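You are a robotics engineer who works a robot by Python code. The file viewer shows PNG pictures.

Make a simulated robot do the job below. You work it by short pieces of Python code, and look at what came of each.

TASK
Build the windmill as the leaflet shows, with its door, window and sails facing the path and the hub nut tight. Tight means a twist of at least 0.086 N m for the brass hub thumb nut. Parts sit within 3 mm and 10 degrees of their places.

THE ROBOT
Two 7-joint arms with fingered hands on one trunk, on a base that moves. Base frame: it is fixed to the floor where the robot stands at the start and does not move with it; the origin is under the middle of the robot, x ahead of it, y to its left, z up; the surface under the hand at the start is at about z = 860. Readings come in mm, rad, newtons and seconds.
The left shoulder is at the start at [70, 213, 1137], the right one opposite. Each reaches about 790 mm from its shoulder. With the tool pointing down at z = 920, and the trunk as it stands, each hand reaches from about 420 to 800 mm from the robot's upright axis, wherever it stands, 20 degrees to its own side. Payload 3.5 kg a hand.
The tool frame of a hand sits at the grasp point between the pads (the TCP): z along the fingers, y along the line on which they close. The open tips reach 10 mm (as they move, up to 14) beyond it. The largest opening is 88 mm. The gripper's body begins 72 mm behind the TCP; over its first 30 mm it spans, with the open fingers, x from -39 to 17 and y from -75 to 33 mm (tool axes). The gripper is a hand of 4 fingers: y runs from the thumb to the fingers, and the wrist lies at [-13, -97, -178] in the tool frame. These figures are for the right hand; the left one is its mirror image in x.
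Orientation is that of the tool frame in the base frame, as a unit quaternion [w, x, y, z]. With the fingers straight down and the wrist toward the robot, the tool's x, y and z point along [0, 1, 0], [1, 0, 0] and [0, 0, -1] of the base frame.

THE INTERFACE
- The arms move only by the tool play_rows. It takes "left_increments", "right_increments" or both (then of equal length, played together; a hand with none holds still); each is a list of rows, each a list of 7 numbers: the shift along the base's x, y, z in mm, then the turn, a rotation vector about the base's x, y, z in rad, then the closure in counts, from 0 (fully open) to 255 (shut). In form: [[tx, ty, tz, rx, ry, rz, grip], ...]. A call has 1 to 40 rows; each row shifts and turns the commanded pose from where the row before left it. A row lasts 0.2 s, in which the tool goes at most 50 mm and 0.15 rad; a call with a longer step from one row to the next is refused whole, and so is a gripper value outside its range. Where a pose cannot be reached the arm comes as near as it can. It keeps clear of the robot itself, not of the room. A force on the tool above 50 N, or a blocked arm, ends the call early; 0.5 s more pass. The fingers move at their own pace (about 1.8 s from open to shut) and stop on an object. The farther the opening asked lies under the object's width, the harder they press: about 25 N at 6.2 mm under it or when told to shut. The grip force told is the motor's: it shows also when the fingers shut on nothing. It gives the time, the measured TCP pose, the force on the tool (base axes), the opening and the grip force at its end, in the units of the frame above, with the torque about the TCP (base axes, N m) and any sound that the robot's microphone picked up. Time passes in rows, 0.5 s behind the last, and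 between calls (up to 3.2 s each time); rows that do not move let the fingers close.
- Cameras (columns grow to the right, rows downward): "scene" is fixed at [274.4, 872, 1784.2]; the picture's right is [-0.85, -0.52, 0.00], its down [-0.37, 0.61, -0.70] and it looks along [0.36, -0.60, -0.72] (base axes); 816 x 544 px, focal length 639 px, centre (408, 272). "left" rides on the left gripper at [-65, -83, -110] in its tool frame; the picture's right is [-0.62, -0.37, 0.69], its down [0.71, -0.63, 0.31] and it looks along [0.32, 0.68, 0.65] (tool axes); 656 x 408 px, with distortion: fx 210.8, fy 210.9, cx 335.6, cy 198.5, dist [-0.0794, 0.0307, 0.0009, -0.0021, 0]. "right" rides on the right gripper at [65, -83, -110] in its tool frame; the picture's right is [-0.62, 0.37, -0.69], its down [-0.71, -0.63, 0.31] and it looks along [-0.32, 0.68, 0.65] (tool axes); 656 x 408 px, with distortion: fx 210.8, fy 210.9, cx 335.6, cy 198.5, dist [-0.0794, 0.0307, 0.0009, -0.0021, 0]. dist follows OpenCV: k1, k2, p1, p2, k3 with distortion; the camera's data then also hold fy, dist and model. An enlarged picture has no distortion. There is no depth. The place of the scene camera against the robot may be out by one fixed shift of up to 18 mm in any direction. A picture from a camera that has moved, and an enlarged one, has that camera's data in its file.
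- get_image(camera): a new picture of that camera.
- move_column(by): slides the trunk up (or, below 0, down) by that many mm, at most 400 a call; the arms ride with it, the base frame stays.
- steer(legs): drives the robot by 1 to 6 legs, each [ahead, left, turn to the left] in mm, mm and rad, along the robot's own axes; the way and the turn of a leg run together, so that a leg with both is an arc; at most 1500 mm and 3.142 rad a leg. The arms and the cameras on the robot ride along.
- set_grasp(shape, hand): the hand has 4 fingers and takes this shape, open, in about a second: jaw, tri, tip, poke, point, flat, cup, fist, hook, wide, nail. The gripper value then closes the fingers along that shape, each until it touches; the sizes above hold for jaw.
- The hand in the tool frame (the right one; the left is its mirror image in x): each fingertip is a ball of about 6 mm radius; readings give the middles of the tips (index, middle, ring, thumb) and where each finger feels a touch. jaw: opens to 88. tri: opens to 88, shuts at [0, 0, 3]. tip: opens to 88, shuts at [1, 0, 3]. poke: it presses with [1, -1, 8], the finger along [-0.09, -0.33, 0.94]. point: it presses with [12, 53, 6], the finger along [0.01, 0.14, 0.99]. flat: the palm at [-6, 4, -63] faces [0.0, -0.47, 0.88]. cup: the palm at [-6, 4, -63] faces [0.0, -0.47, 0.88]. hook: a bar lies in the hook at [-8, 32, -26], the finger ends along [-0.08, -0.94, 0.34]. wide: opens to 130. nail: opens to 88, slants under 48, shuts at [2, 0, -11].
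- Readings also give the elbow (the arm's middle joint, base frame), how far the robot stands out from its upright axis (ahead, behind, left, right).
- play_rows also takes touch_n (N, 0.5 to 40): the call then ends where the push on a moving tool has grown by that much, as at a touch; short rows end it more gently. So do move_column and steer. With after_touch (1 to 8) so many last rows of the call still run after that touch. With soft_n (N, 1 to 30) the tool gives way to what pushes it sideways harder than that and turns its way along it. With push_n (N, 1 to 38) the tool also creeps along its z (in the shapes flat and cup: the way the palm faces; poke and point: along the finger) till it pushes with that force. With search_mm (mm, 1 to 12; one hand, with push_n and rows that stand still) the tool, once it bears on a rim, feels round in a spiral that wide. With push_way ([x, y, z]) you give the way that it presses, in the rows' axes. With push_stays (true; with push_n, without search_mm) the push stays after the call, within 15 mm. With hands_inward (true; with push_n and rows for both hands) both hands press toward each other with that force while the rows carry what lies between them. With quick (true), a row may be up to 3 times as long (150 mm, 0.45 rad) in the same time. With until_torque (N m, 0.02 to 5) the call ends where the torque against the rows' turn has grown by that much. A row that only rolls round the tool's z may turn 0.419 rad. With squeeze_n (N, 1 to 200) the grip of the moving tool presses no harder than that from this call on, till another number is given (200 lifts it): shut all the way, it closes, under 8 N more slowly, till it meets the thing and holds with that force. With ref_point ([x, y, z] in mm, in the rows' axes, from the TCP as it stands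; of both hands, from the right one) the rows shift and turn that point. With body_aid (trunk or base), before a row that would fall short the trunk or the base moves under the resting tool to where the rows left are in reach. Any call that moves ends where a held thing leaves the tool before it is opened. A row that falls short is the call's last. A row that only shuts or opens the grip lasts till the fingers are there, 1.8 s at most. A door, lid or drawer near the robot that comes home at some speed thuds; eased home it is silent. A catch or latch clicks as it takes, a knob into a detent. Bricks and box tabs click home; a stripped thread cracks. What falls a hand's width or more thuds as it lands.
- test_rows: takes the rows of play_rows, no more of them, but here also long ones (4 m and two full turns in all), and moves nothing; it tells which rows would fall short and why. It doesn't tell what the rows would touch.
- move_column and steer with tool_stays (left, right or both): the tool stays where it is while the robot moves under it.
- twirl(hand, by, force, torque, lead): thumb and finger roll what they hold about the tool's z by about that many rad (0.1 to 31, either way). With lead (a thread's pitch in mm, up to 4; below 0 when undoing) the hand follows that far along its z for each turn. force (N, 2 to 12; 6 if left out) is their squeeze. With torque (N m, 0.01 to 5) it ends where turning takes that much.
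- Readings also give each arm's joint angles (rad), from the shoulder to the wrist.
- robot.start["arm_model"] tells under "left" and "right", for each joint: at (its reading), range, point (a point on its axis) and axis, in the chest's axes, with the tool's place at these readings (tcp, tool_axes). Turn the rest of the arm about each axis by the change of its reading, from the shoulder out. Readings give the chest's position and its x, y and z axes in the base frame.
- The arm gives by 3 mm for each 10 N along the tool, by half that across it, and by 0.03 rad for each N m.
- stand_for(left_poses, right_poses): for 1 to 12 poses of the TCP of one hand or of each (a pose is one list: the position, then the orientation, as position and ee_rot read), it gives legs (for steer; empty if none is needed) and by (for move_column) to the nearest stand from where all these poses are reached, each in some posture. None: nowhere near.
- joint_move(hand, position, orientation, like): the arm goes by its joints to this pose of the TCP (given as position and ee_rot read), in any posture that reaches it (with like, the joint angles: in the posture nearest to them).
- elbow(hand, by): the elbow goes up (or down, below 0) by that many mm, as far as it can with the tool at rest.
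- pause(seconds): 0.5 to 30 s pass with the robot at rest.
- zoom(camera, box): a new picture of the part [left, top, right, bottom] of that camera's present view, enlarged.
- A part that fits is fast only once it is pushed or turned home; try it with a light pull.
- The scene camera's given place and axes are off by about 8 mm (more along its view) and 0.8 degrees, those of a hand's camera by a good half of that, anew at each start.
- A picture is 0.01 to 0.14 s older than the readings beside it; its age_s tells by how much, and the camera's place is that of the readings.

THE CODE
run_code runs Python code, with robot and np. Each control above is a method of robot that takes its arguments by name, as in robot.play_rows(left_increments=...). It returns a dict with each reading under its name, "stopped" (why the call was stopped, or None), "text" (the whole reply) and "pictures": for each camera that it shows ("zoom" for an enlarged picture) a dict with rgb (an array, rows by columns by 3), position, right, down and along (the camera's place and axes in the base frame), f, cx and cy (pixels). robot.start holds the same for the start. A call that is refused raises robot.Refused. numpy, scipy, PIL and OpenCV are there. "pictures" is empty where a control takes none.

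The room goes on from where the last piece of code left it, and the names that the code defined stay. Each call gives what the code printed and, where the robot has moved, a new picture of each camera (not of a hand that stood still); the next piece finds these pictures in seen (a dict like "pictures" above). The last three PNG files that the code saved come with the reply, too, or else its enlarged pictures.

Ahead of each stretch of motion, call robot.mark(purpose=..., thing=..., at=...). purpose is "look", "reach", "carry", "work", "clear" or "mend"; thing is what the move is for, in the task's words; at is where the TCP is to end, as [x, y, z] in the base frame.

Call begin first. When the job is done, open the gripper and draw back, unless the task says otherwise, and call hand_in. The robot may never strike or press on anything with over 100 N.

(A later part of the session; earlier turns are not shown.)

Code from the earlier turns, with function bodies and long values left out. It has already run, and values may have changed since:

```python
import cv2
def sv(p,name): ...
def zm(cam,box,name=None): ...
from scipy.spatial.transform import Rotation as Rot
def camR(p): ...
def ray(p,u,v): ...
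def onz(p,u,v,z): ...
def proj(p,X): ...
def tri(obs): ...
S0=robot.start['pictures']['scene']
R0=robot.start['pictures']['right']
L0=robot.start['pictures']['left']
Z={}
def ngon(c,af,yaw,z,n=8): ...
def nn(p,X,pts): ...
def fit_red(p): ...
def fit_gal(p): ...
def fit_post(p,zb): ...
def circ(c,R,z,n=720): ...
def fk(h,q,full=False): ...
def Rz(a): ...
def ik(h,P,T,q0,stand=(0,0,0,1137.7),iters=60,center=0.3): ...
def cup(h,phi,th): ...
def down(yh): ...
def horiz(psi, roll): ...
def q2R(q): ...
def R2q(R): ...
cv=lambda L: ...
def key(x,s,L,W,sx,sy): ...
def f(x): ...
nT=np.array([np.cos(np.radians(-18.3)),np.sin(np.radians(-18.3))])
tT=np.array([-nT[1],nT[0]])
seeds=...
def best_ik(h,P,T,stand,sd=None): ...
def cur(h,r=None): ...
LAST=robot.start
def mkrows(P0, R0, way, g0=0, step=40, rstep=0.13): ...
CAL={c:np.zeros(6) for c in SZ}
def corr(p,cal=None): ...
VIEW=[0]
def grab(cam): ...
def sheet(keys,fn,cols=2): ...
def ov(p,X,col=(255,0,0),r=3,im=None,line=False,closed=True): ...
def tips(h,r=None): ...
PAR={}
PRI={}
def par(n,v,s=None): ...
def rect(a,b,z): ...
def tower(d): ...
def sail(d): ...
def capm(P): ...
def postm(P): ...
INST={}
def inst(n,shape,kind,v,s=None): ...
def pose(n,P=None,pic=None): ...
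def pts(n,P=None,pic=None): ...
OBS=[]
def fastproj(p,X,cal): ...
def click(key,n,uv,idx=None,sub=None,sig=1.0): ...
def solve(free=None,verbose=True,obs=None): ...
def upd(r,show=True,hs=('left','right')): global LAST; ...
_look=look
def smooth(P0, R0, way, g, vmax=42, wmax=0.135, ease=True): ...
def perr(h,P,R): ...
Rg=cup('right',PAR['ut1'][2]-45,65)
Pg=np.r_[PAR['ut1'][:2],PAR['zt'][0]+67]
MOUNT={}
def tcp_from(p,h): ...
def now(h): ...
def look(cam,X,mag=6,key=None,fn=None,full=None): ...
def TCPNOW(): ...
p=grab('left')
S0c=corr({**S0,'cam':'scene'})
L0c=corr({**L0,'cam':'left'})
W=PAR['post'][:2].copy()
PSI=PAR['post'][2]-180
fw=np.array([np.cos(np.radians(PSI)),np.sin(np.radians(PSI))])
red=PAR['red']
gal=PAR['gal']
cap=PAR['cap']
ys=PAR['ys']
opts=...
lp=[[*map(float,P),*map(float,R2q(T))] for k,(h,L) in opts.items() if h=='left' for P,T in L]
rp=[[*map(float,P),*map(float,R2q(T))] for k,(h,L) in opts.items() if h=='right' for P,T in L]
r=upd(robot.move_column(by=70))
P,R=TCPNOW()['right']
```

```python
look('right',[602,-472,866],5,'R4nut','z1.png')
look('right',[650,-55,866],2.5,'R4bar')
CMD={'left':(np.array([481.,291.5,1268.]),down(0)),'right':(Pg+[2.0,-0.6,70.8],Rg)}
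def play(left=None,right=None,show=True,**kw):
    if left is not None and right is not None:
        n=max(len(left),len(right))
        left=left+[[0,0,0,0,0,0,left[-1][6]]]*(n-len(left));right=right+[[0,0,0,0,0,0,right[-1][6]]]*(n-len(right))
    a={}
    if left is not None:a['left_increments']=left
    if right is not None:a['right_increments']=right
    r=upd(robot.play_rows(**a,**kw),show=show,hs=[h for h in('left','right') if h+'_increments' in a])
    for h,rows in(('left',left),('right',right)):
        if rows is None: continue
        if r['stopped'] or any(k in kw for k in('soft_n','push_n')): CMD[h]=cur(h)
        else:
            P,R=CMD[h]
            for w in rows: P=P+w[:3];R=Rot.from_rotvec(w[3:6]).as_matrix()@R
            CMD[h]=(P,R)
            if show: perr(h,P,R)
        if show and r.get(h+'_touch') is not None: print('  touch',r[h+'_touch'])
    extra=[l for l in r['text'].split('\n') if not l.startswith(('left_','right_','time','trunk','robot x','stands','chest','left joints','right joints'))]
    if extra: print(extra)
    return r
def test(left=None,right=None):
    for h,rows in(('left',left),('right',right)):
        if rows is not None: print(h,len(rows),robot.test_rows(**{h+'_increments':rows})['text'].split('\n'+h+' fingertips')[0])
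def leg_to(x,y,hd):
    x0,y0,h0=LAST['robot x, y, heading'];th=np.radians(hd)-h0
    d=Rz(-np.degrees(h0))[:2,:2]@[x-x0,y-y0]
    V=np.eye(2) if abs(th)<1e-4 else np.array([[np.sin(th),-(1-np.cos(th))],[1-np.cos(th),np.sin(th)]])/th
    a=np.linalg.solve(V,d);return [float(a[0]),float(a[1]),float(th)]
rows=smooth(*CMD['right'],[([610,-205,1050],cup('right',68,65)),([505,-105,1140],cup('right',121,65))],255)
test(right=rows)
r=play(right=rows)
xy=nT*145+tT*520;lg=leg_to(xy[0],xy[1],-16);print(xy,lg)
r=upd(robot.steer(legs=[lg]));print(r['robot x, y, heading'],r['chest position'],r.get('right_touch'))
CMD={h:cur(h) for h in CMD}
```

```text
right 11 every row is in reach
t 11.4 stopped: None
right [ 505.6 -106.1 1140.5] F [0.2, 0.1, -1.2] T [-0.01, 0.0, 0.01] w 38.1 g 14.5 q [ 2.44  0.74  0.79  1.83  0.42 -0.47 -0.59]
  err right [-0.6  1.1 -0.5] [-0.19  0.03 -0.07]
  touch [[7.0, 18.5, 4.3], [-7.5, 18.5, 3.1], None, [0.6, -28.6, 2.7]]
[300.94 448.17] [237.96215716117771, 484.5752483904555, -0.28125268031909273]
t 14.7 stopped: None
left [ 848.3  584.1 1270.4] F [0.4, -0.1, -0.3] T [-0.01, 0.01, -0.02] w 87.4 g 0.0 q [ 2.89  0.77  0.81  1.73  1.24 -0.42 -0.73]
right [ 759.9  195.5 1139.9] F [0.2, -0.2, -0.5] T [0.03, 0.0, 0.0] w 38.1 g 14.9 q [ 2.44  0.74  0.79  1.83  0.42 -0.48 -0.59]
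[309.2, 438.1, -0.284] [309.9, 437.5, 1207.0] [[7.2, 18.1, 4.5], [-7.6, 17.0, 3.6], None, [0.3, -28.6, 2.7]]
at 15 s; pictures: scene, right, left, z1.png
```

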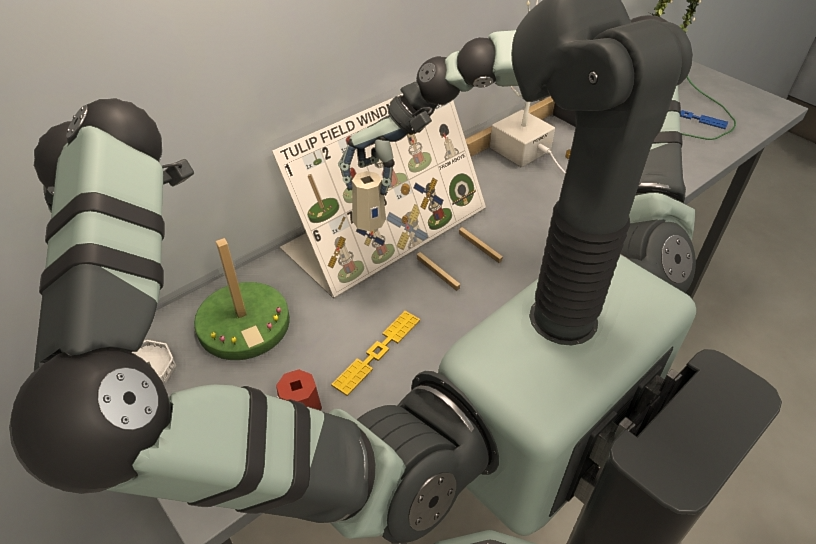

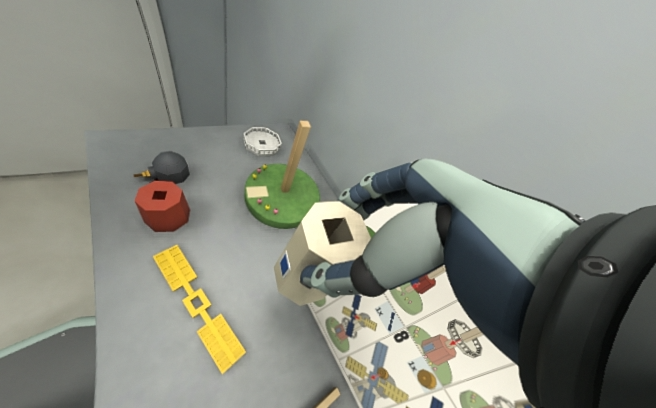

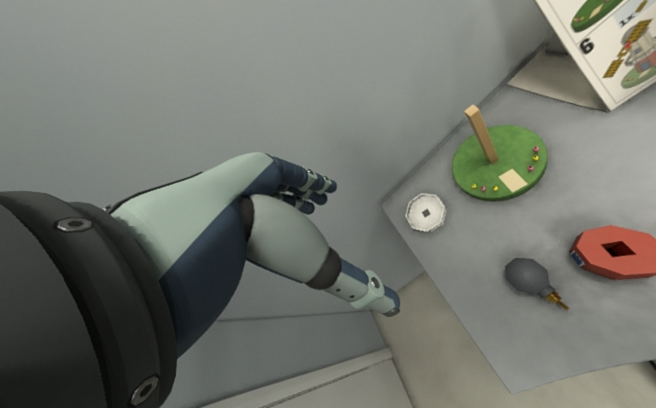

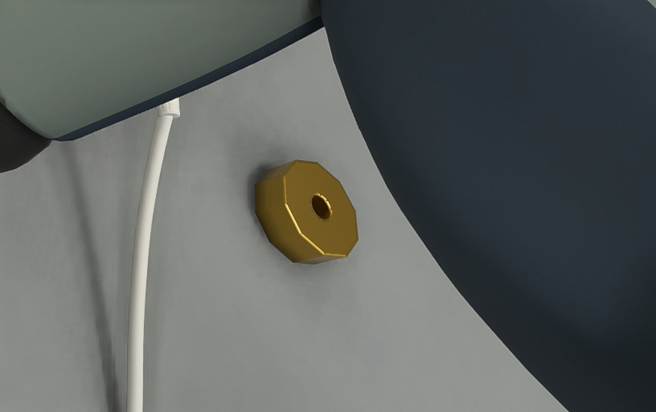

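```python
from scipy.ndimage import map_coordinates,gaussian_filter
STAND=[1]
for k in Z: Z[k].setdefault('stand',0)
def look(cam,X,mag=6,key=None,fn=None,full=None):
    z=_look(cam,X,mag,key,fn,full);z['stand']=STAND[0];return z
def vnames(p):
    if p['cam']=='scene': return ['scene']
    n=f"v_{p['cam']}{p['view']}"
    if n not in PAR: par(n,np.zeros(6),[.5,.5,.5,.0015,.0015,.0015])
    out=[p['cam'],n]
    if p.get('stand',0)>0:
        s=f"st{p['stand']}"
        if s not in PAR: par(s,np.zeros(3),[3,3,.2])
        out.append(s)
    return out
def campose(p,P=None):
    P=P or PAR;ns=vnames(p)
    if '_R' not in p: p['_R']=camR(p)
    R=p['_R'];cal=P[ns[0]]+(P[ns[1]] if len(ns)>1 else 0)
    o=p['position']+R@cal[:3];R=R@Rot.from_rotvec(cal[3:]).as_matrix()
    if len(ns)>2:
        s=P[ns[2]];c=np.array([850,400,0.]);Q=Rz(s[2]);o=Q@(o-c)+c+[s[0],s[1],0];R=Q@R
    return o,R
def corr(p,cal=None):
    p.setdefault('view',VIEW[0]);p.setdefault('stand',STAND[0])
    q=dict(p);o,R=campose(p);q['position']=o;q['right'],q['down'],q['along']=R.T;return q
def fp(p,X,P=None):
    o,R=campose(p,P);c=(X-o)@R
    return np.c_[p['f']*c[:,0]/c[:,2]+p['cx'],p['f']*c[:,1]/c[:,2]+p['cy']]
def fastproj(p,X,cal): return fp(p,X)
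DEP=dict(red=['d_red'],ut=['d_ut'],gal=['d_gal'],ys=['d_ys'],bs=['d_bs'],cap=['d_cap','d_key'],post=['d_post','d_path'],bar=['d_bar'],pt=[])
def ores(P,o):
    p=Z[o[0]];X=pts(o[1],P,p)
    if len(o)==5: return ((fp(p,X[o[2]],P)-o[3])/o[4]).ravel()
    _,_,ia,ib,t,uv,nrm,sig=o
    return ((fp(p,X[ia]+(X[ib]-X[ia])*t[:,None],P)-uv)*nrm).sum(1)/sig
def odeps(o): return vnames(Z[o[0]])+[o[1]]+DEP[INST[o[1]][0]]+(['zt'] if INST[o[1]][1]=='table' else [])
def solve(free=None,verbose=True,obs=None,iters=8):
    obs=list(OBS if obs is None else obs);deps=[odeps(o) for o in obs]
    names=[n for n in (free or list(PAR)) if any(n in d for d in deps)]
    keep=[i for i,d in enumerate(deps) if any(n in d for n in names)];obs=[obs[i] for i in keep];deps=[deps[i] for i in keep]
    off={};N=0
    for n in names: off[n]=N;N+=len(PAR[n])
    for it in range(iters):
        H=np.eye(N)*1e-9;g=np.zeros(N)
        for o,d in zip(obs,deps):
            r0=ores(PAR,o);w=1/(1+(r0/2.5)**2) if it>0 or len(o)>5 else np.ones(len(r0))
            if len(o)==5: w=np.sqrt(w)
            J=[];ix=[]
            for n in d:
                if n not in off: continue
                for j in range(len(PAR[n])):
                    P=dict(PAR);v=PAR[n].copy();v[j]+=1e-5;P[n]=v;J.append((ores(P,o)-r0)/1e-5);ix.append(off[n]+j)
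            J=np.array(J);H[np.ix_(ix,ix)]+=(J*w)@J.T;g[ix]+=(J*w)@r0
        for n in names:
            if n in PRI:
                ix=off[n]+np.arange(len(PAR[n]));H[ix,ix]+=1/PRI[n][1]**2;g[ix]+=(PAR[n]-PRI[n][0])/PRI[n][1]**2
        dx=-np.linalg.solve(H,g)
        for n in names: PAR[n]=PAR[n]+dx[off[n]:off[n]+len(PAR[n])]
        if -dx@g<1e-3: break
    s=np.sqrt(np.diag(np.linalg.inv(H)));sd={n:s[off[n]:off[n]+len(PAR[n])] for n in names}
    if verbose:
        rs={f'{o[0]}:{o[1]}':round(float(np.median(np.abs(ores(PAR,o)))*1.48*o[-1]),1) for o in obs}
        print(rs if free else {k:v for k,v in rs.items() if v>1.0})
        for n in names:
            if n in CAL: print(n,PAR[n][:3],np.degrees(PAR[n][3:]),'+-',sd[n][:3],np.degrees(sd[n][3:]))
            elif verbose is True or n in verbose: print(n,PAR[n],'+-',sd[n])
    return sd
def prism_edges(X,o,top,bot,topring=True,sides=True,bottom=True):
    n=len(top);c=X[list(top)+list(bot)].mean(0);E=[]
    def vis(ix):
        nr=np.cross(X[ix[1]]-X[ix[0]],X[ix[2]]-X[ix[0]]);nr*=np.sign(nr@(X[ix[0]]-c));v=o-X[list(ix)].mean(0)
        return nr@v/np.linalg.norm(nr)/np.linalg.norm(v)
    vt=vis(top[:3]);vb=vis(bot[:3]);vs=[vis([top[i],top[(i+1)%n],bot[i]]) for i in range(n)]
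    for i in range(n):
        j=(i+1)%n
        if topring and (vt>0.05 or vs[i]>0.05) and not(0<vs[i]<0.1): E.append((top[i],top[j]))
        if bottom and (vs[i]>0.1 or vb>0.05): E.append((bot[i],bot[j]))
        if sides and max(vs[i],vs[i-1])>0.1: E.append((top[i],bot[i]))
    return E,vt
ring=lambda ix:[(ix[i],ix[(i+1)%len(ix)]) for i in range(len(ix))]
def edges(shape,X,o):
    R8=list(range(8));B8=list(range(8,16))
    if shape in('red','ut'):
        E,vt=prism_edges(X,o,R8,B8);return E+(ring([16,17,18,19]) if vt>0.1 else [])
    if shape=='gal':
        E,vt=prism_edges(X,o,R8,B8,sides=False);return E+(ring([16,17,18,19]) if vt>0.3 else [])
    if shape=='post':
        E,vt=prism_edges(X,o,[0,1,2,3],[4,5,6,7],bottom=False);return E+ring([8,9,10,11])
    if shape in('ys','bs'): return ring([0,1,2,3])+ring([4,5,6,7])+[(8,11),(9,10),(8,12),(9,13),(10,14),(11,15),(12,15),(13,14)]
    if shape=='cap':
        E,vt=prism_edges(X,o,R8,B8);return E+ring(list(range(16,24)))+[(i,i+16) for i in range(8)]
    if shape=='bar': return prism_edges(X,o,[0,1,2,3],[4,5,6,7],sides=False,bottom=False)[0]
def gimg(p):
    if '_g' not in p:
        im=np.sqrt(np.asarray(p['rgb'],np.float32)/255)*255
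        p['_g']=(gaussian_filter(im,(1,1,0),order=(0,1,0)),gaussian_filter(im,(1,1,0),order=(1,0,0)))
    return p['_g']
def gsamp(p,uv,nrm):
    gx,gy=gimg(p);c=[uv[...,1],uv[...,0]];gn=0;gt=0
    for k in range(3):
        a=map_coordinates(gx[...,k],c,order=1,cval=0);b=map_coordinates(gy[...,k],c,order=1,cval=0)
        gn=gn+(a*nrm[...,0]+b*nrm[...,1])**2;gt=gt+(-a*nrm[...,1]+b*nrm[...,0])**2
    return np.maximum(np.sqrt(gn)-1.5*np.sqrt(gt),0)
def samples(key,n,E=None,step=9):
    p=Z[key];X=pts(n,None,p);o,_=campose(p);q=fp(p,X);ia=[];ib=[];tt=[];H,Wd=p['rgb'].shape[:2]
    for a,b in (E or edges(INST[n][0],X,o)):
        L=np.linalg.norm(q[a]-q[b]);m=int(min(max(L/step,3),14))
        if L<10: continue
        ia+=[a]*m;ib+=[b]*m;tt+=list(np.linspace(.14,.86,m))
    ia,ib,tt=np.array(ia),np.array(ib),np.array(tt);uv=fp(p,X[ia]+(X[ib]-X[ia])*tt[:,None]);d=q[ib]-q[ia];d/=np.linalg.norm(d,axis=1)[:,None]
    ok=(uv[:,0]>3)&(uv[:,0]<Wd-4)&(uv[:,1]>3)&(uv[:,1]<H-4)
    return ia[ok],ib[ok],tt[ok],uv[ok],np.c_[-d[:,1],d[:,0]][ok]
def track(key,n,win=4,coarse=0,E=None,sig=2.0,thr=1.5,mask=None):
    p=Z[key];ia,ib,tt,uv,nr=samples(key,n,E)
    if coarse:
        sh=np.array([(a,b) for a in np.arange(-coarse,coarse+1,1.5) for b in np.arange(-coarse,coarse+1,1.5)])
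        sc=np.minimum(gsamp(p,uv[None]+sh[:,None],nr[None]),8).sum(1);uv=uv+sh[sc.argmax()]
    s=np.arange(-win,win+.01,.25);G=gsamp(p,uv[:,None]+s[None,:,None]*nr[:,None],nr[:,None])
    pk=np.zeros_like(G,bool);pk[:,1:-1]=(G[:,1:-1]>=G[:,:-2])&(G[:,1:-1]>G[:,2:])
    S=np.where(pk,np.sqrt(G)*np.exp(-.5*(s/win*1.3)**2),0);j=S.argmax(1);i=np.arange(len(j));ok=(G[i,j]>thr)&(S[i,j]>0)
    m=uv+s[j][:,None]*nr
    if mask is not None: ok&=mask(m)
    OBS[:]=[o for o in OBS if not(o[0]==key and o[1]==n and len(o)>5)]
    OBS.append((key,n,ia[ok],ib[ok],tt[ok],m[ok],nr[ok],sig));return int(ok.sum()),len(ok)
def draw(key,ns,im=None):
    p=Z[key];im=np.ascontiguousarray(np.array(p['rgb'] if im is None else im,np.uint8))
    for n in ([ns] if isinstance(ns,str) else ns):
        X=pts(n,None,p);q=fp(p,X)
        for a,b in edges(INST[n][0],X,campose(p)[0]): cv2.line(im,tuple(map(int,np.round(q[a]*16))),tuple(map(int,np.round(q[b]*16))),(0,255,255),1,cv2.LINE_AA,4)
    return im
zt=PAR['zt'][0]
look('right',[*W,975],3.6,'R5post');look('right',[*red[:2],900],6,'R5red');look('right',[*gal[:2],870],6,'R5gal');look('right',[*cap[:2],885],6,'R5cap');look('right',[*ys[:2],865],3,'R5ys')
look('left',[*W,975],4,'L5post');look('left',[*red[:2],900],6,'L5red');look('left',[*gal[:2],870],6,'L5gal');look('left',[*cap[:2],885],6,'L5cap')
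sheet([draw(k,k[2:]) for k in ('R5post','R5red','R5gal','R5cap')],'z1.png');sheet([draw(k,k[2:]) for k in ('L5post','L5red','L5gal','L5cap')],'z2.png')
```

```text
at 15 s; pictures: z1.png, z2.png
```

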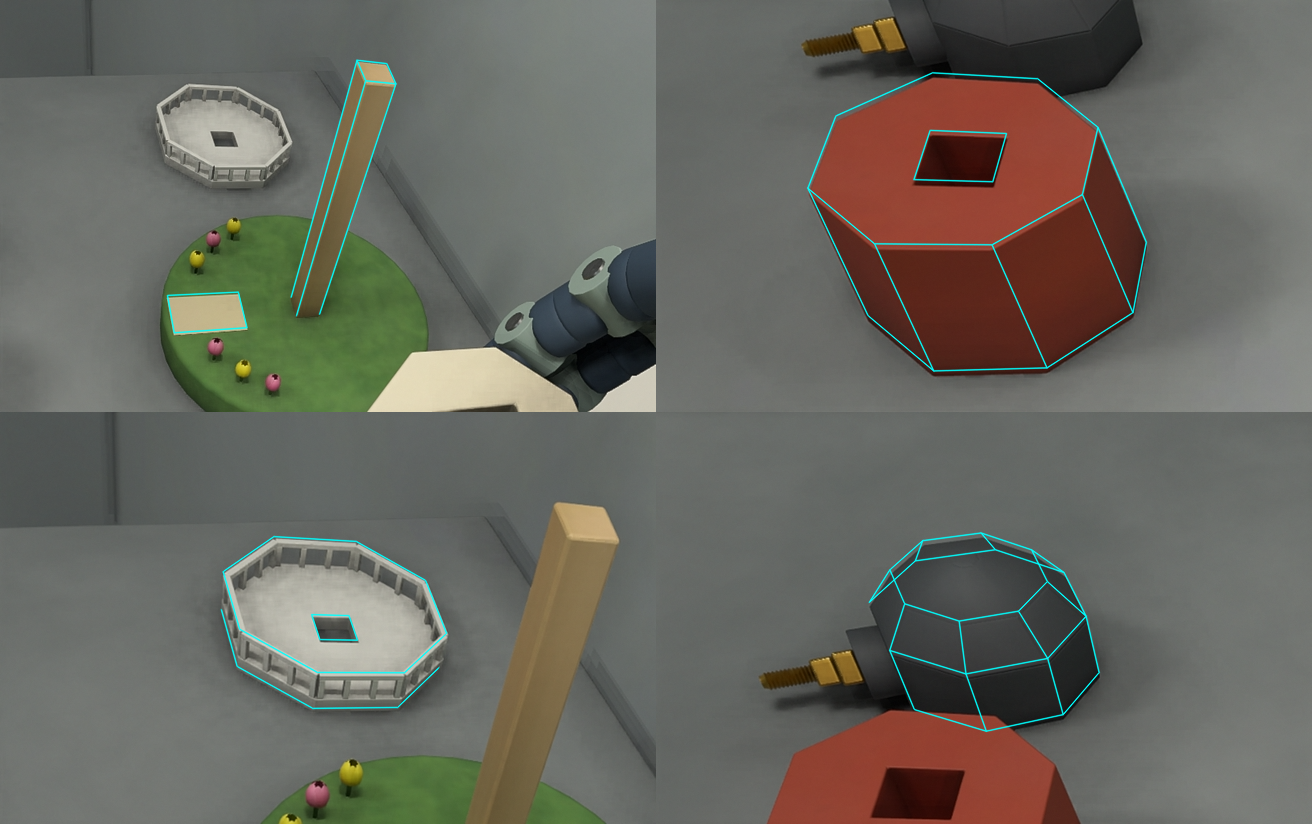

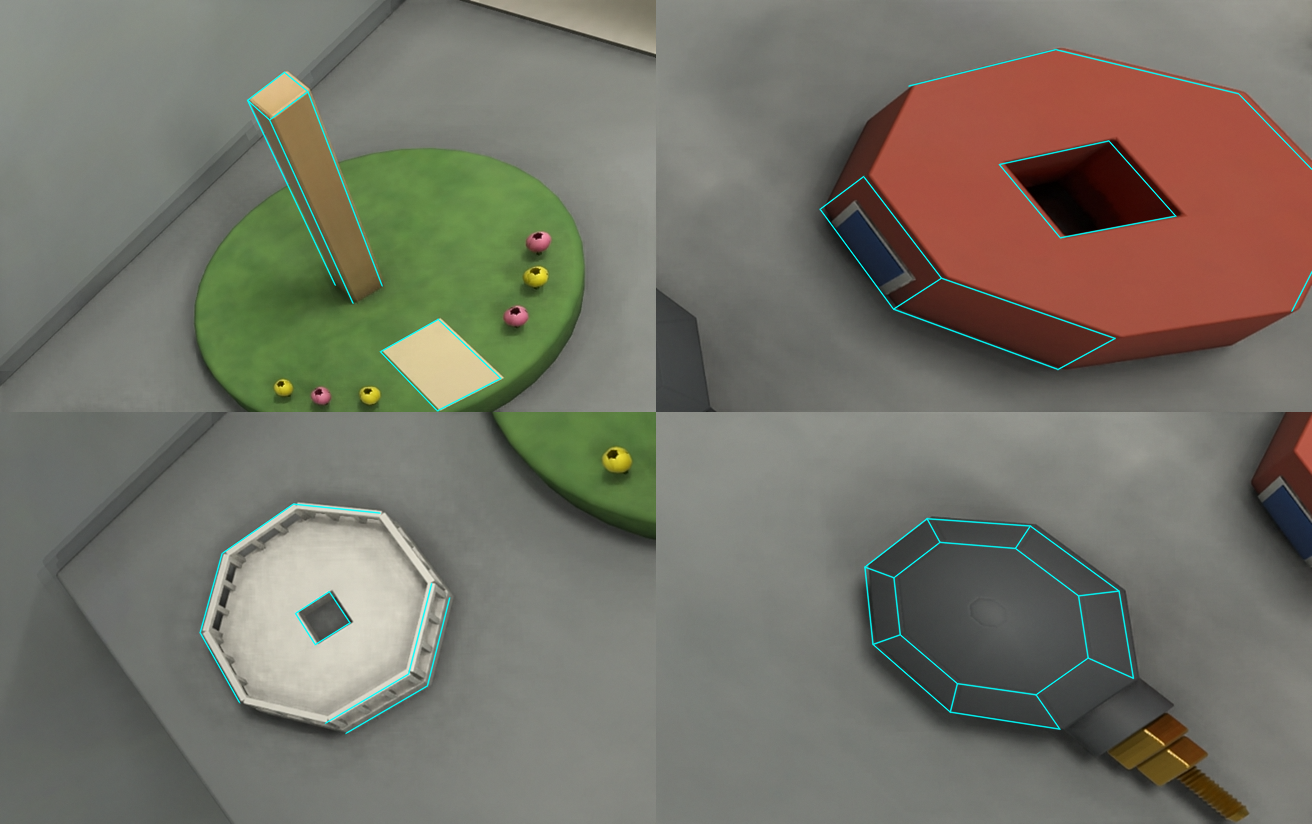

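```python
K5=['R5post','R5red','R5gal','R5cap','R5ys','L5post','L5red','L5gal','L5cap']
for k in K5: print(k,track(k,k[2:],4,coarse=7),end=' ')
solve(verbose=False)
for k in K5: track(k,k[2:],3)
for k,n in (('post','post'),('base','post'),('capred','red'),('gal','gal'),('ys','ys'),('L0post','post'),('R1ut','ut1'),('S1ut','ut1'),('ut','ut')): track(k,n,3)
print(track('R4bar','bar2',3,coarse=7))
sd=solve(verbose=['zt','st1','post','red','gal','cap','ys','d_red','d_post','d_gal','d_cap','d_ys','d_ut'])
def crop(key,c,half=60,s=6,im=None):
    im=np.asarray(Z[key]['rgb'] if im is None else im);u,v=int(c[0]),int(c[1]);M=np.array([[s,0,-s*(u-half)],[0,s,-s*(v-half)]],float)
    print(key,'origin',(u-half,v-half),'scale',s);return cv2.warpAffine(im,M,(2*half*s,2*half*s),flags=cv2.INTER_CUBIC)
ims=[]
for k,h_,s_ in (('R5cap',70,5),('L5cap',87,4)):
    X=pts('cap');ims.append(crop(k,fp(Z[k],X[25:])[[0,1,3]].mean(0)+[0,0],h_,s_,ov(Z[k],X[25:],r=0.6)))
sheet(ims,'z1.png')
```

```text
R5post (77, 77) R5red (193, 212) R5gal (102, 103) R5cap (111, 170) R5ys (124, 129) L5post (90, 90) L5red (151, 161) L5gal (91, 91) L5cap (124, 156) (19, 19)
{'S0bar:bar2': 1.1, 'S0lh:tip2': 1.1}
scene [-3.03  1.93  5.94] [0.45 0.62 0.15] +- [1.45 0.96 2.42] [0.05 0.07 0.07]
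left [-4.91  4.03  4.94] [0.08 0.02 0.02] +- [1.08 0.92 0.92] [0.1  0.08 0.09]
right [-3.93  3.75  1.89] [ 0.27 -0.25 -0.27] +- [0.71 0.71 0.99] [0.08 0.09 0.08]
zt [860.72] +- [0.97]
d_red [58.96 66.42 64.34 17.3 ] +- [0.13 0.17 0.19 0.09]
d_ut [44.28 53.47 84.16 17.3 ] +- [0.13 0.2  0.25 0.12]
d_gal [92.06 21.13  7.02 17.14] +- [0.21 0.15 0.19 0.16]
d_post [ 15.25 178.69  27.85] +- [0.1  0.45 0.28]
d_ys [ 31.68  27.64  16.57  11.74 209.85  35.92   5.11   4.72  72.46] +- [0.2  0.19 0.21 0.2  0.45 0.14 0.22 0.21 0.24]
d_cap [55.1  29.97 38.5  45.64 55.76] +- [0.13 0.16 0.12 0.17 0.34]
red [730.   454.53  52.23] +- [0.92 1.29 0.13]
gal [1008.77  530.89  -26.86] +- [1.31 1.63 0.14]
post [932.71 363.82 150.36] +- [1.05 1.34 0.14]
ys [683.24 289.56  84.17] +- [0.72 1.05 0.1 ]
cap [784.53 541.83 166.95] +- [1.06 1.46 0.13]
st1 [0.26 0.55 0.06] +- [0.76 0.93 0.08]
R5cap origin (104, 190) scale 5
L5cap origin (425, 257) scale 4
at 15 s; pictures: z1.png
```

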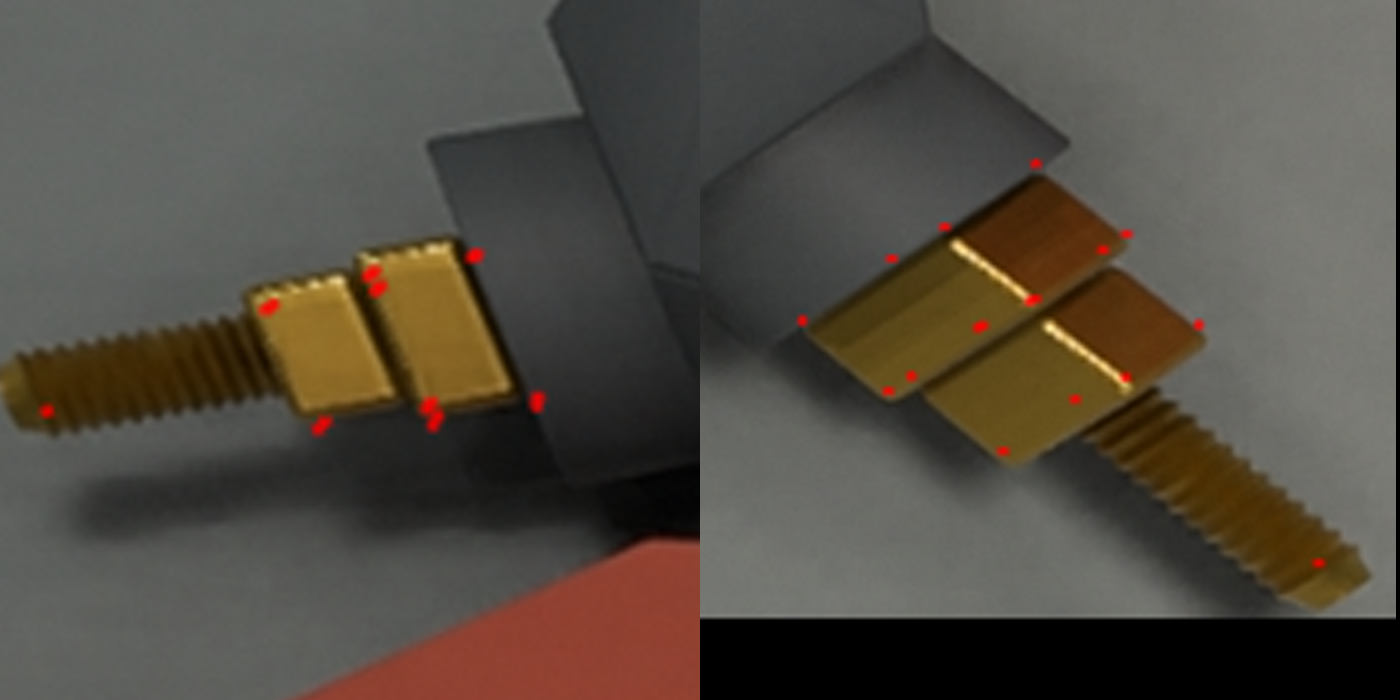

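```python
c1=lambda L:[(104+u/5,190+v/5) for u,v in L];c2=lambda L:[(425+(u-700)/4,257+v/4) for u,v in L]
click('R5cap','cap',c1([(458,238),(358,252),(420,410),(520,392),(247,288),(305,418),(2,398)]),idx=[26,30,33,29,38,41,25])
click('L5cap','cap',c2([(950,240),(1038,174),(1130,243),(1036,304),(890,404),(803,332),(1133,392),(1207,340),(1014,467),(1348,595)]),idx=[26,29,33,30,31,27,38,41,39,25])
solve(verbose=['d_key','cap'])
zt=PAR['zt'][0];W=PAR['post'][:2].copy();PSI=PAR['post'][2]-180;red=PAR['red']
Rg=cup('left',red[2]-225,45);Pg=np.r_[red[:2],zt+46]+Rg[:,1]*2
robot.mark(purpose='reach',thing='red lower tower',at=list(map(float,Pg)))
r=upd(robot.set_grasp(shape='tri',hand='left'),hs=['left']);print(r['left_fingertips'])
Ppre=Pg-Rg[:,2]*45+[0,0,25]
rows=smooth(*CMD['left'],[(Pg+[60,40,150],cup('left',-160,55)),(Ppre,Rg)],0);test(left=rows)
```

```text
{}
scene [-3.12  2.36  5.74] [0.47 0.62 0.16] +- [1.45 1.   2.41] [0.05 0.07 0.07]
left [-4.54  4.72  5.05] [ 0.17 -0.02 -0.02] +- [1.09 0.92 0.92] [0.1  0.08 0.09]
right [-3.68  3.8   2.  ] [ 0.28 -0.25 -0.25] +- [0.71 0.71 1.  ] [0.08 0.09 0.09]
d_key [15.88 36.   41.14 46.99 60.21 15.44 10.23 12.11  8.32] +- [0.24 0.18 0.18 0.18 0.21 0.31 0.22 0.41 0.31]
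cap [784.61 541.91 166.88] +- [1.06 1.46 0.12]
t 15.6 stopped: None
left [ 848.6  586.2 1269.2] F [0.3, 0.0, -0.3] T [-0.02, 0.03, -0.03] w 86.3 g 0.0 q [ 2.89  0.77  0.81  1.72  1.24 -0.41 -0.73]
[[-7.7, 49.5, 2.4], [6.5, 49.9, 3.4], [20.5, -6.4, -42.0], [-0.4, -49.9, 0.9]]
left 12 every row is in reach
at 16 s; pictures: scene
```

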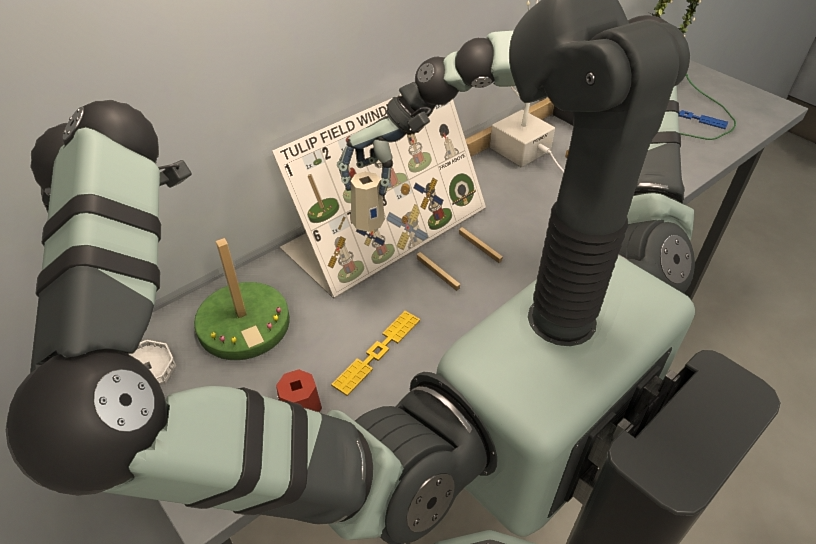

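```python
r=play(left=rows)
look('left',[*red[:2],895],3,'L6red');look('left',[*cap[:2],885],2.5,'L6cap');look('right',[*red[:2],900],5,'R6red')
sheet([draw('L6red','red'),draw('L6cap','cap'),draw('R6red','red')],'z1.png')
```

```text
t 19.0 stopped: None
left [764.6 459.5 961.4] F [-0.2, 1.0, -0.1] T [0.02, 0.04, -0.04] w 86.3 g 0.0 q [ 1.8   0.75  0.84  1.48  0.34 -1.05 -1.27]
  err left [-2.55 -3.06  2.18] [ 0.01 -0.27 -0.01]
at 19 s; pictures: scene, left, z1.png
```

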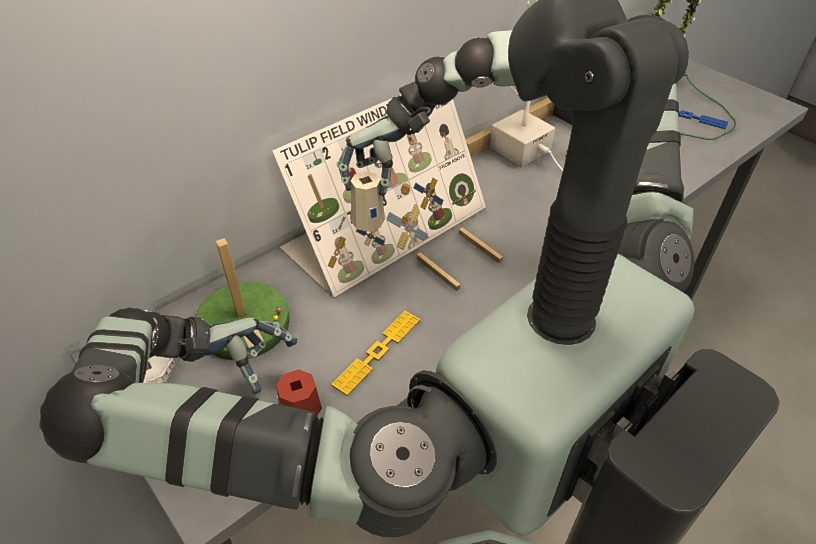

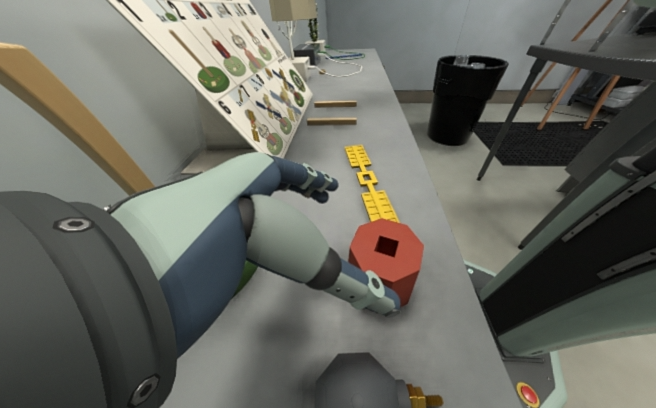

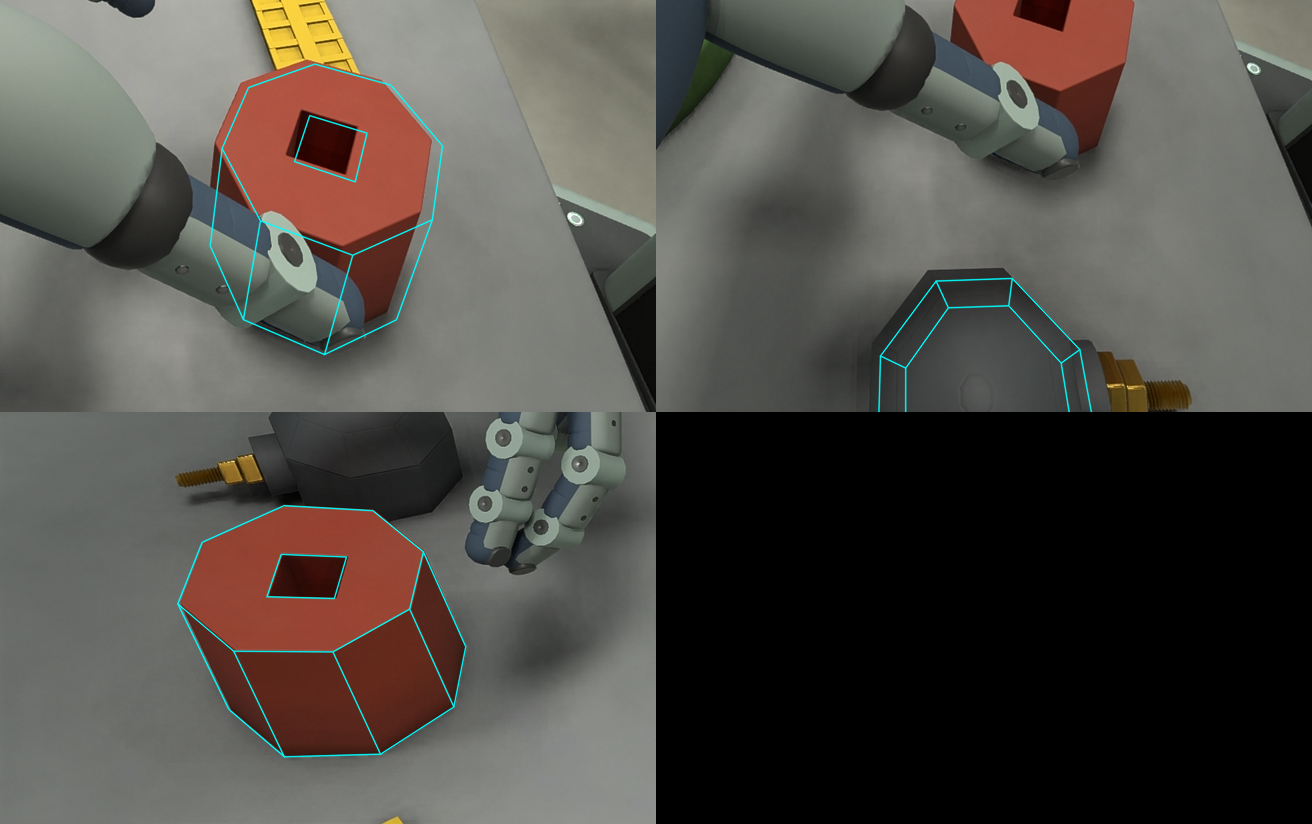

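```python
print(track('L6red','red',4,coarse=14),track('L6cap','cap',4,coarse=14),track('R6red','red',3))
solve(verbose=False);track('L6red','red',3);track('L6cap','cap',3)
sd=solve(verbose=['zt','st1','post','red','cap']+[n for n in PAR if n.startswith('v_')])
def camtool(h):
    p=grab(h);P,R=cur(h);return R.T@(p['position']-P),np.degrees(Rot.from_matrix((R.T@camR(p))@MOUNT[h][1].T).as_rotvec())
print(camtool('left'),camtool('right'))
sheet([draw('L6red','red'),draw('L6cap','cap')],'z1.png')
```

```text
(110, 157) (56, 84) (167, 181)
{'R0bar:bar1': 1.1, 'S0bar:bar2': 1.1, 'S0rh:tip0': 1.1, 'S0lh:tip2': 1.9, 'L6cap:cap': 1.1}
scene [-1.7   2.19  7.99] [0.48 0.6  0.13] +- [1.33 0.96 1.87] [0.05 0.06 0.06]
left [-2.84  4.65  4.72] [ 0.15 -0.05 -0.1 ] +- [0.69 0.72 0.56] [0.09 0.08 0.09]
right [-3.61  4.34  2.08] [ 0.3  -0.25 -0.29] +- [0.68 0.61 0.68] [0.07 0.08 0.08]
zt [860.95] +- [0.8]
red [729.21 453.3   52.23] +- [0.73 0.91 0.12]
post [931.55 362.94 150.4 ] +- [0.87 0.97 0.14]
cap [783.52 540.6  166.95] +- [0.86 1.06 0.12]
v_right7 [ 0.38 -0.05  0.04 -0.   -0.    0.  ] +- [0.42 0.41 0.4  0.   0.   0.  ]
st1 [-0.7   0.76  0.08] +- [0.67 0.79 0.08]
v_left7 [ 0.05 -0.12  0.06  0.   -0.   -0.  ] +- [0.44 0.44 0.41 0.   0.   0.  ]
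v_right0 [-0.23  0.38  0.12 -0.    0.   -0.  ] +- [0.42 0.42 0.44 0.   0.   0.  ]
v_left0 [-0.43 -0.1   0.34 -0.   -0.    0.  ] +- [0.45 0.46 0.41 0.   0.   0.  ]
v_right2 [-0.38 -0.26 -0.2   0.   -0.    0.  ] +- [0.42 0.4  0.4  0.   0.   0.  ]
v_right5 [ 0.12 -0.14  0.21  0.    0.    0.  ] +- [0.47 0.43 0.46 0.   0.   0.  ]
v_left9 [ 0.3   0.35 -0.33 -0.    0.   -0.  ] +- [0.46 0.43 0.43 0.   0.   0.  ]
v_right9 [-0.    0.2  -0.14 -0.   -0.   -0.  ] +- [0.43 0.43 0.43 0.   0.   0.  ]
(array([ -65.08,  -79.05, -110.74]), array([-0.14,  0.12,  0.12])) (array([  65.71,  -81.61, -110.62]), array([0.22, 0.1 , 0.18]))
at 19 s; pictures: z1.png
```

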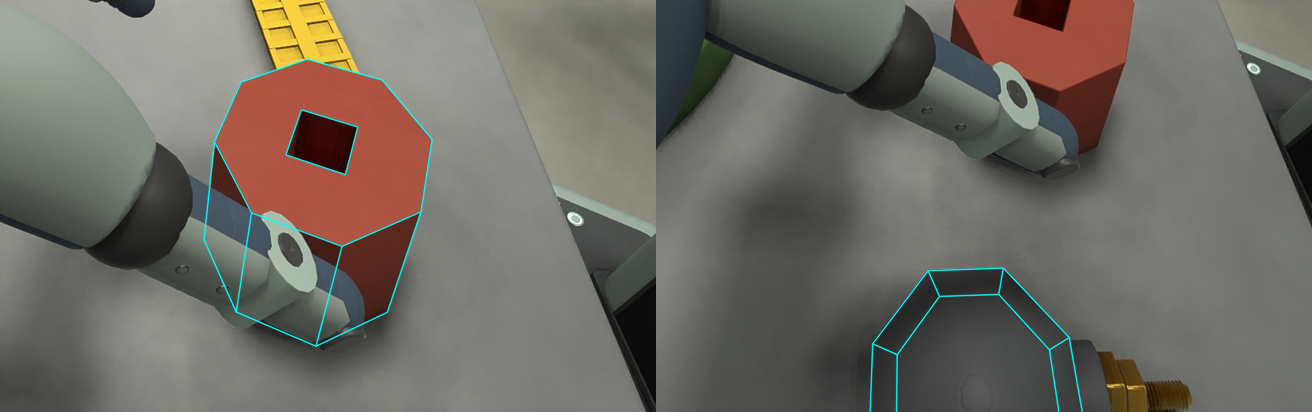

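```python
MOUNT['left']=(np.array([-65.7,-82.5,-110.4]),MOUNT['left'][1]);MOUNT['right']=(np.array([65.3,-82.9,-110.5]),MOUNT['right'][1])
def sync(h):
    P,R=now(h);P2,R2=cur(h);CMD[h]=((P+P2)/2,Rot.from_matrix([R,R2]).mean().as_matrix());return CMD[h]
sync('left')
zt=PAR['zt'][0];W=PAR['post'][:2].copy();PSI=PAR['post'][2]-180;red=PAR['red']
Rg=cup('left',red[2]-225,45);Pg=np.r_[red[:2],zt+46]+Rg[:,1]*2
rows=smooth(*CMD['left'],[(Pg-Rg[:,2]*18+[0,0,6],Rg),(Pg,Rg)],0,vmax=22)
r=play(left=rows+[[0,0,0,0,0,0,255]]*2,squeeze_n=18);print(r['left_fingertips'],camtool('left'))
look('left',[*red[:2],905],2.2,'L7red');look('right',[*red[:2],900],5,'R7red')
sheet([draw('L7red','red'),draw('R7red','red')],'z1.png')
```

```text
t 22.1 stopped: None
left [727.  451.3 907.6] F [-0.5, 0.3, 0.2] T [0.0, 0.01, -0.03] w 58.3 g 18.0 q [ 1.69  0.75  0.83  1.58  0.26 -0.9  -1.3 ]
  err left [ 2.47  0.02 -0.65] [ 0.01 -0.27  0.03]
  touch [[-7.2, 27.4, 3.7], [7.4, 28.6, 3.3], None, [0.0, -33.0, 3.5]]
[[-7.0, 30.9, 2.7], [6.8, 31.9, 2.7], [21.0, -5.8, -49.1], [0.7, -36.9, 3.1]] (array([ -65.65,  -81.44, -110.45]), array([-0.15,  0.06,  0.12]))
at 22 s; pictures: scene, left, z1.png
```

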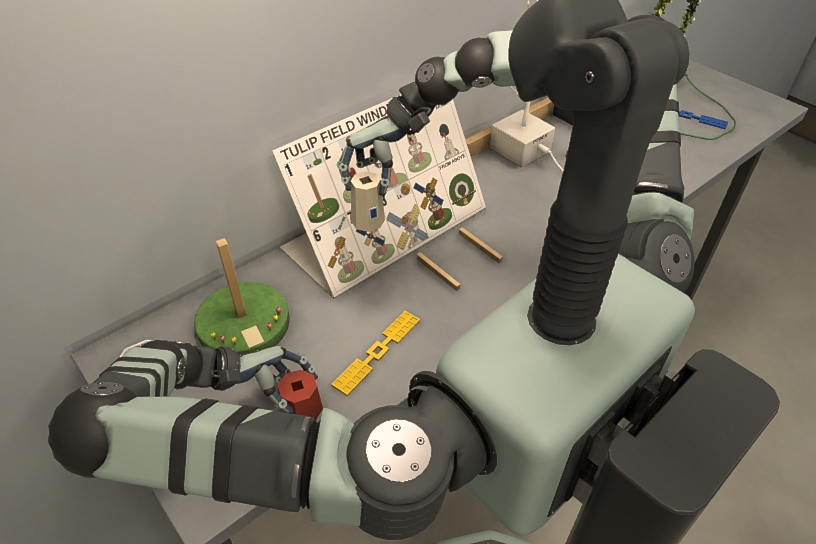

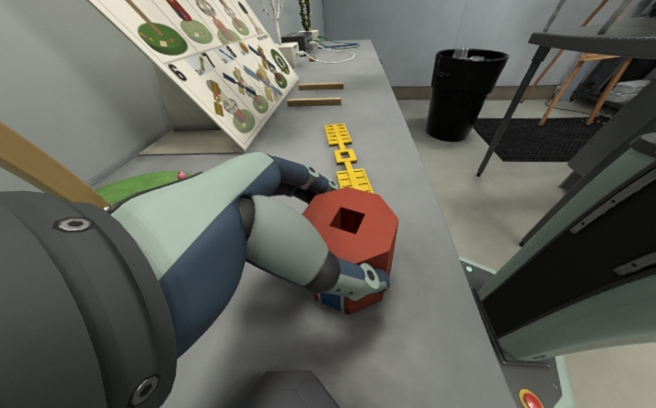

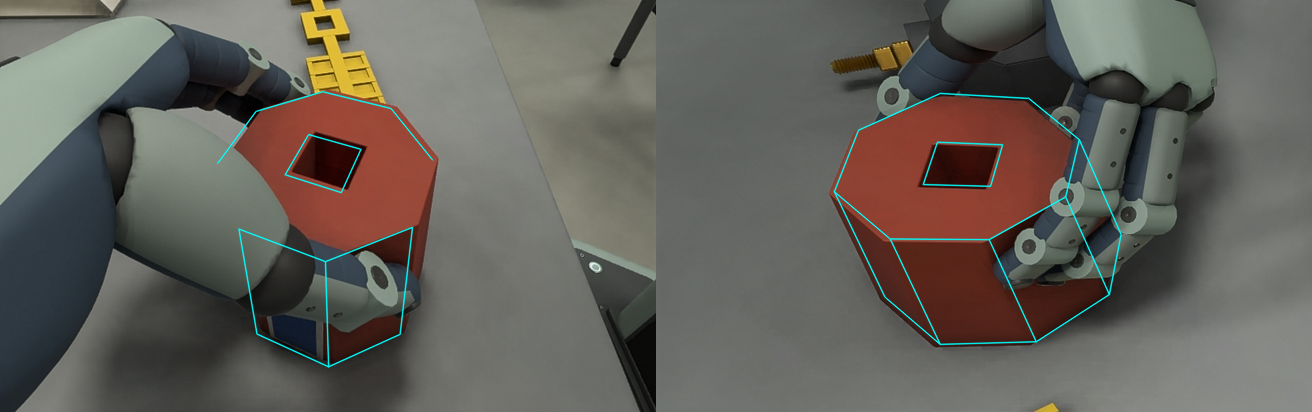

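```python
def newfree(n,shape,t,R,s=(6,6,6,.1,.1,.1)): inst(n,shape,'free',np.r_[t,Rot.from_matrix(R).as_rotvec()],s)
def fitfree(n,keys,coarse=8,extra=(),verbose=True,wins=(5,3,2.5)):
    for i,w in enumerate(wins):
        cnt=[track(k,n,w,coarse=coarse if i==0 else 0) for k in keys]
        sd=solve(free=[n,*extra],verbose=False)
    if verbose: print(n,cnt,{o[0]:round(float(np.median(np.abs(ores(PAR,o)))*1.48*o[-1]),1) for o in OBS if o[1]==n},'sd',sd[n][:3],np.degrees(sd[n][3:]) if len(sd[n])>3 else '')
    t,R=pose(n)
    if verbose: print('  at',t,'yaw',round(np.degrees(np.arctan2(R[1,0],R[0,0])),2),'tilt',np.degrees(R[:2,2]))
    return t,R
def inhand(h,t,R):
    P,T=CMD[h];return T.T@(t-P),T.T@R
def tcp_for(ih,t,R):
    T=R@ih[1].T;return np.array(t)-T@ih[0],T
newfree('red7','red',*pose('red'));t,R=fitfree('red7',['L7red','R7red'])
sync('left');IH=inhand('left',t,R);print(IH[0])
ZB=zt+PAR['d_post'][2];ZP=ZB+PAR['d_post'][1];print(ZB,ZP)
Ph,Rh=tcp_for(IH,[*W,ZP+10],Rz(PSI+180))
robot.mark(purpose='carry',thing='red lower tower',at=list(map(float,Ph-[0,0,ZP+10-ZB])))
P0,R0_=CMD['left']
rows=smooth(P0,R0_,[(P0+[2,0,45],Rz(5)@R0_),([770,435,1075],Rz(42)@R0_),([860,395,1140],Rz(76)@R0_),(Ph,Rh)],255);test(left=rows)
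r=play(left=rows)
sync('left');P,T=CMD['left'];newfree('red8','red',P+T@IH[0],T@IH[1])
look('left',[*W,ZP+45],2.0,'L8red');look('left',[*W,ZB+40],3,'L8post');look('right',[*W,ZP+25],3.2,'R8red');look('right',[*W,975],3.6,'R8post');look('scene',[*W,ZP+15],6,'S8red')
sheet([draw('L8red',['red8','post']),draw('L8post','post'),draw('R8red',['red8','post']),draw('R8post','post')],'z1.png')
```

```text
red7 [(83, 120), (149, 183)] {'L7red': 1.0, 'R7red': 0.6} sd [0.12 0.14 0.09] [0.15 0.14 0.2 ]
  at [727.65 452.96 861.1 ] yaw 51.54 tilt [-0.07  0.01]
[33.62 -2.37 32.3 ]
888.8134174916419 1067.1655274810487
left 15 every row is in reach
t 25.7 stopped: None
left [ 932.2  365.  1123.6] F [0.2, 0.2, -1.6] T [-0.03, 0.01, 0.02] w 58.2 g 17.8 q [2.1  0.64 1.15 1.82 0.82 0.41 0.39]
  err left [ 1.78 -2.08  0.18] [-0.21 -0.32 -0.13]
  touch [[-6.4, 28.0, 3.5], [8.2, 27.1, 3.0], None, [-0.5, -33.4, 3.1]]
at 26 s; pictures: scene, left, z1.png
```

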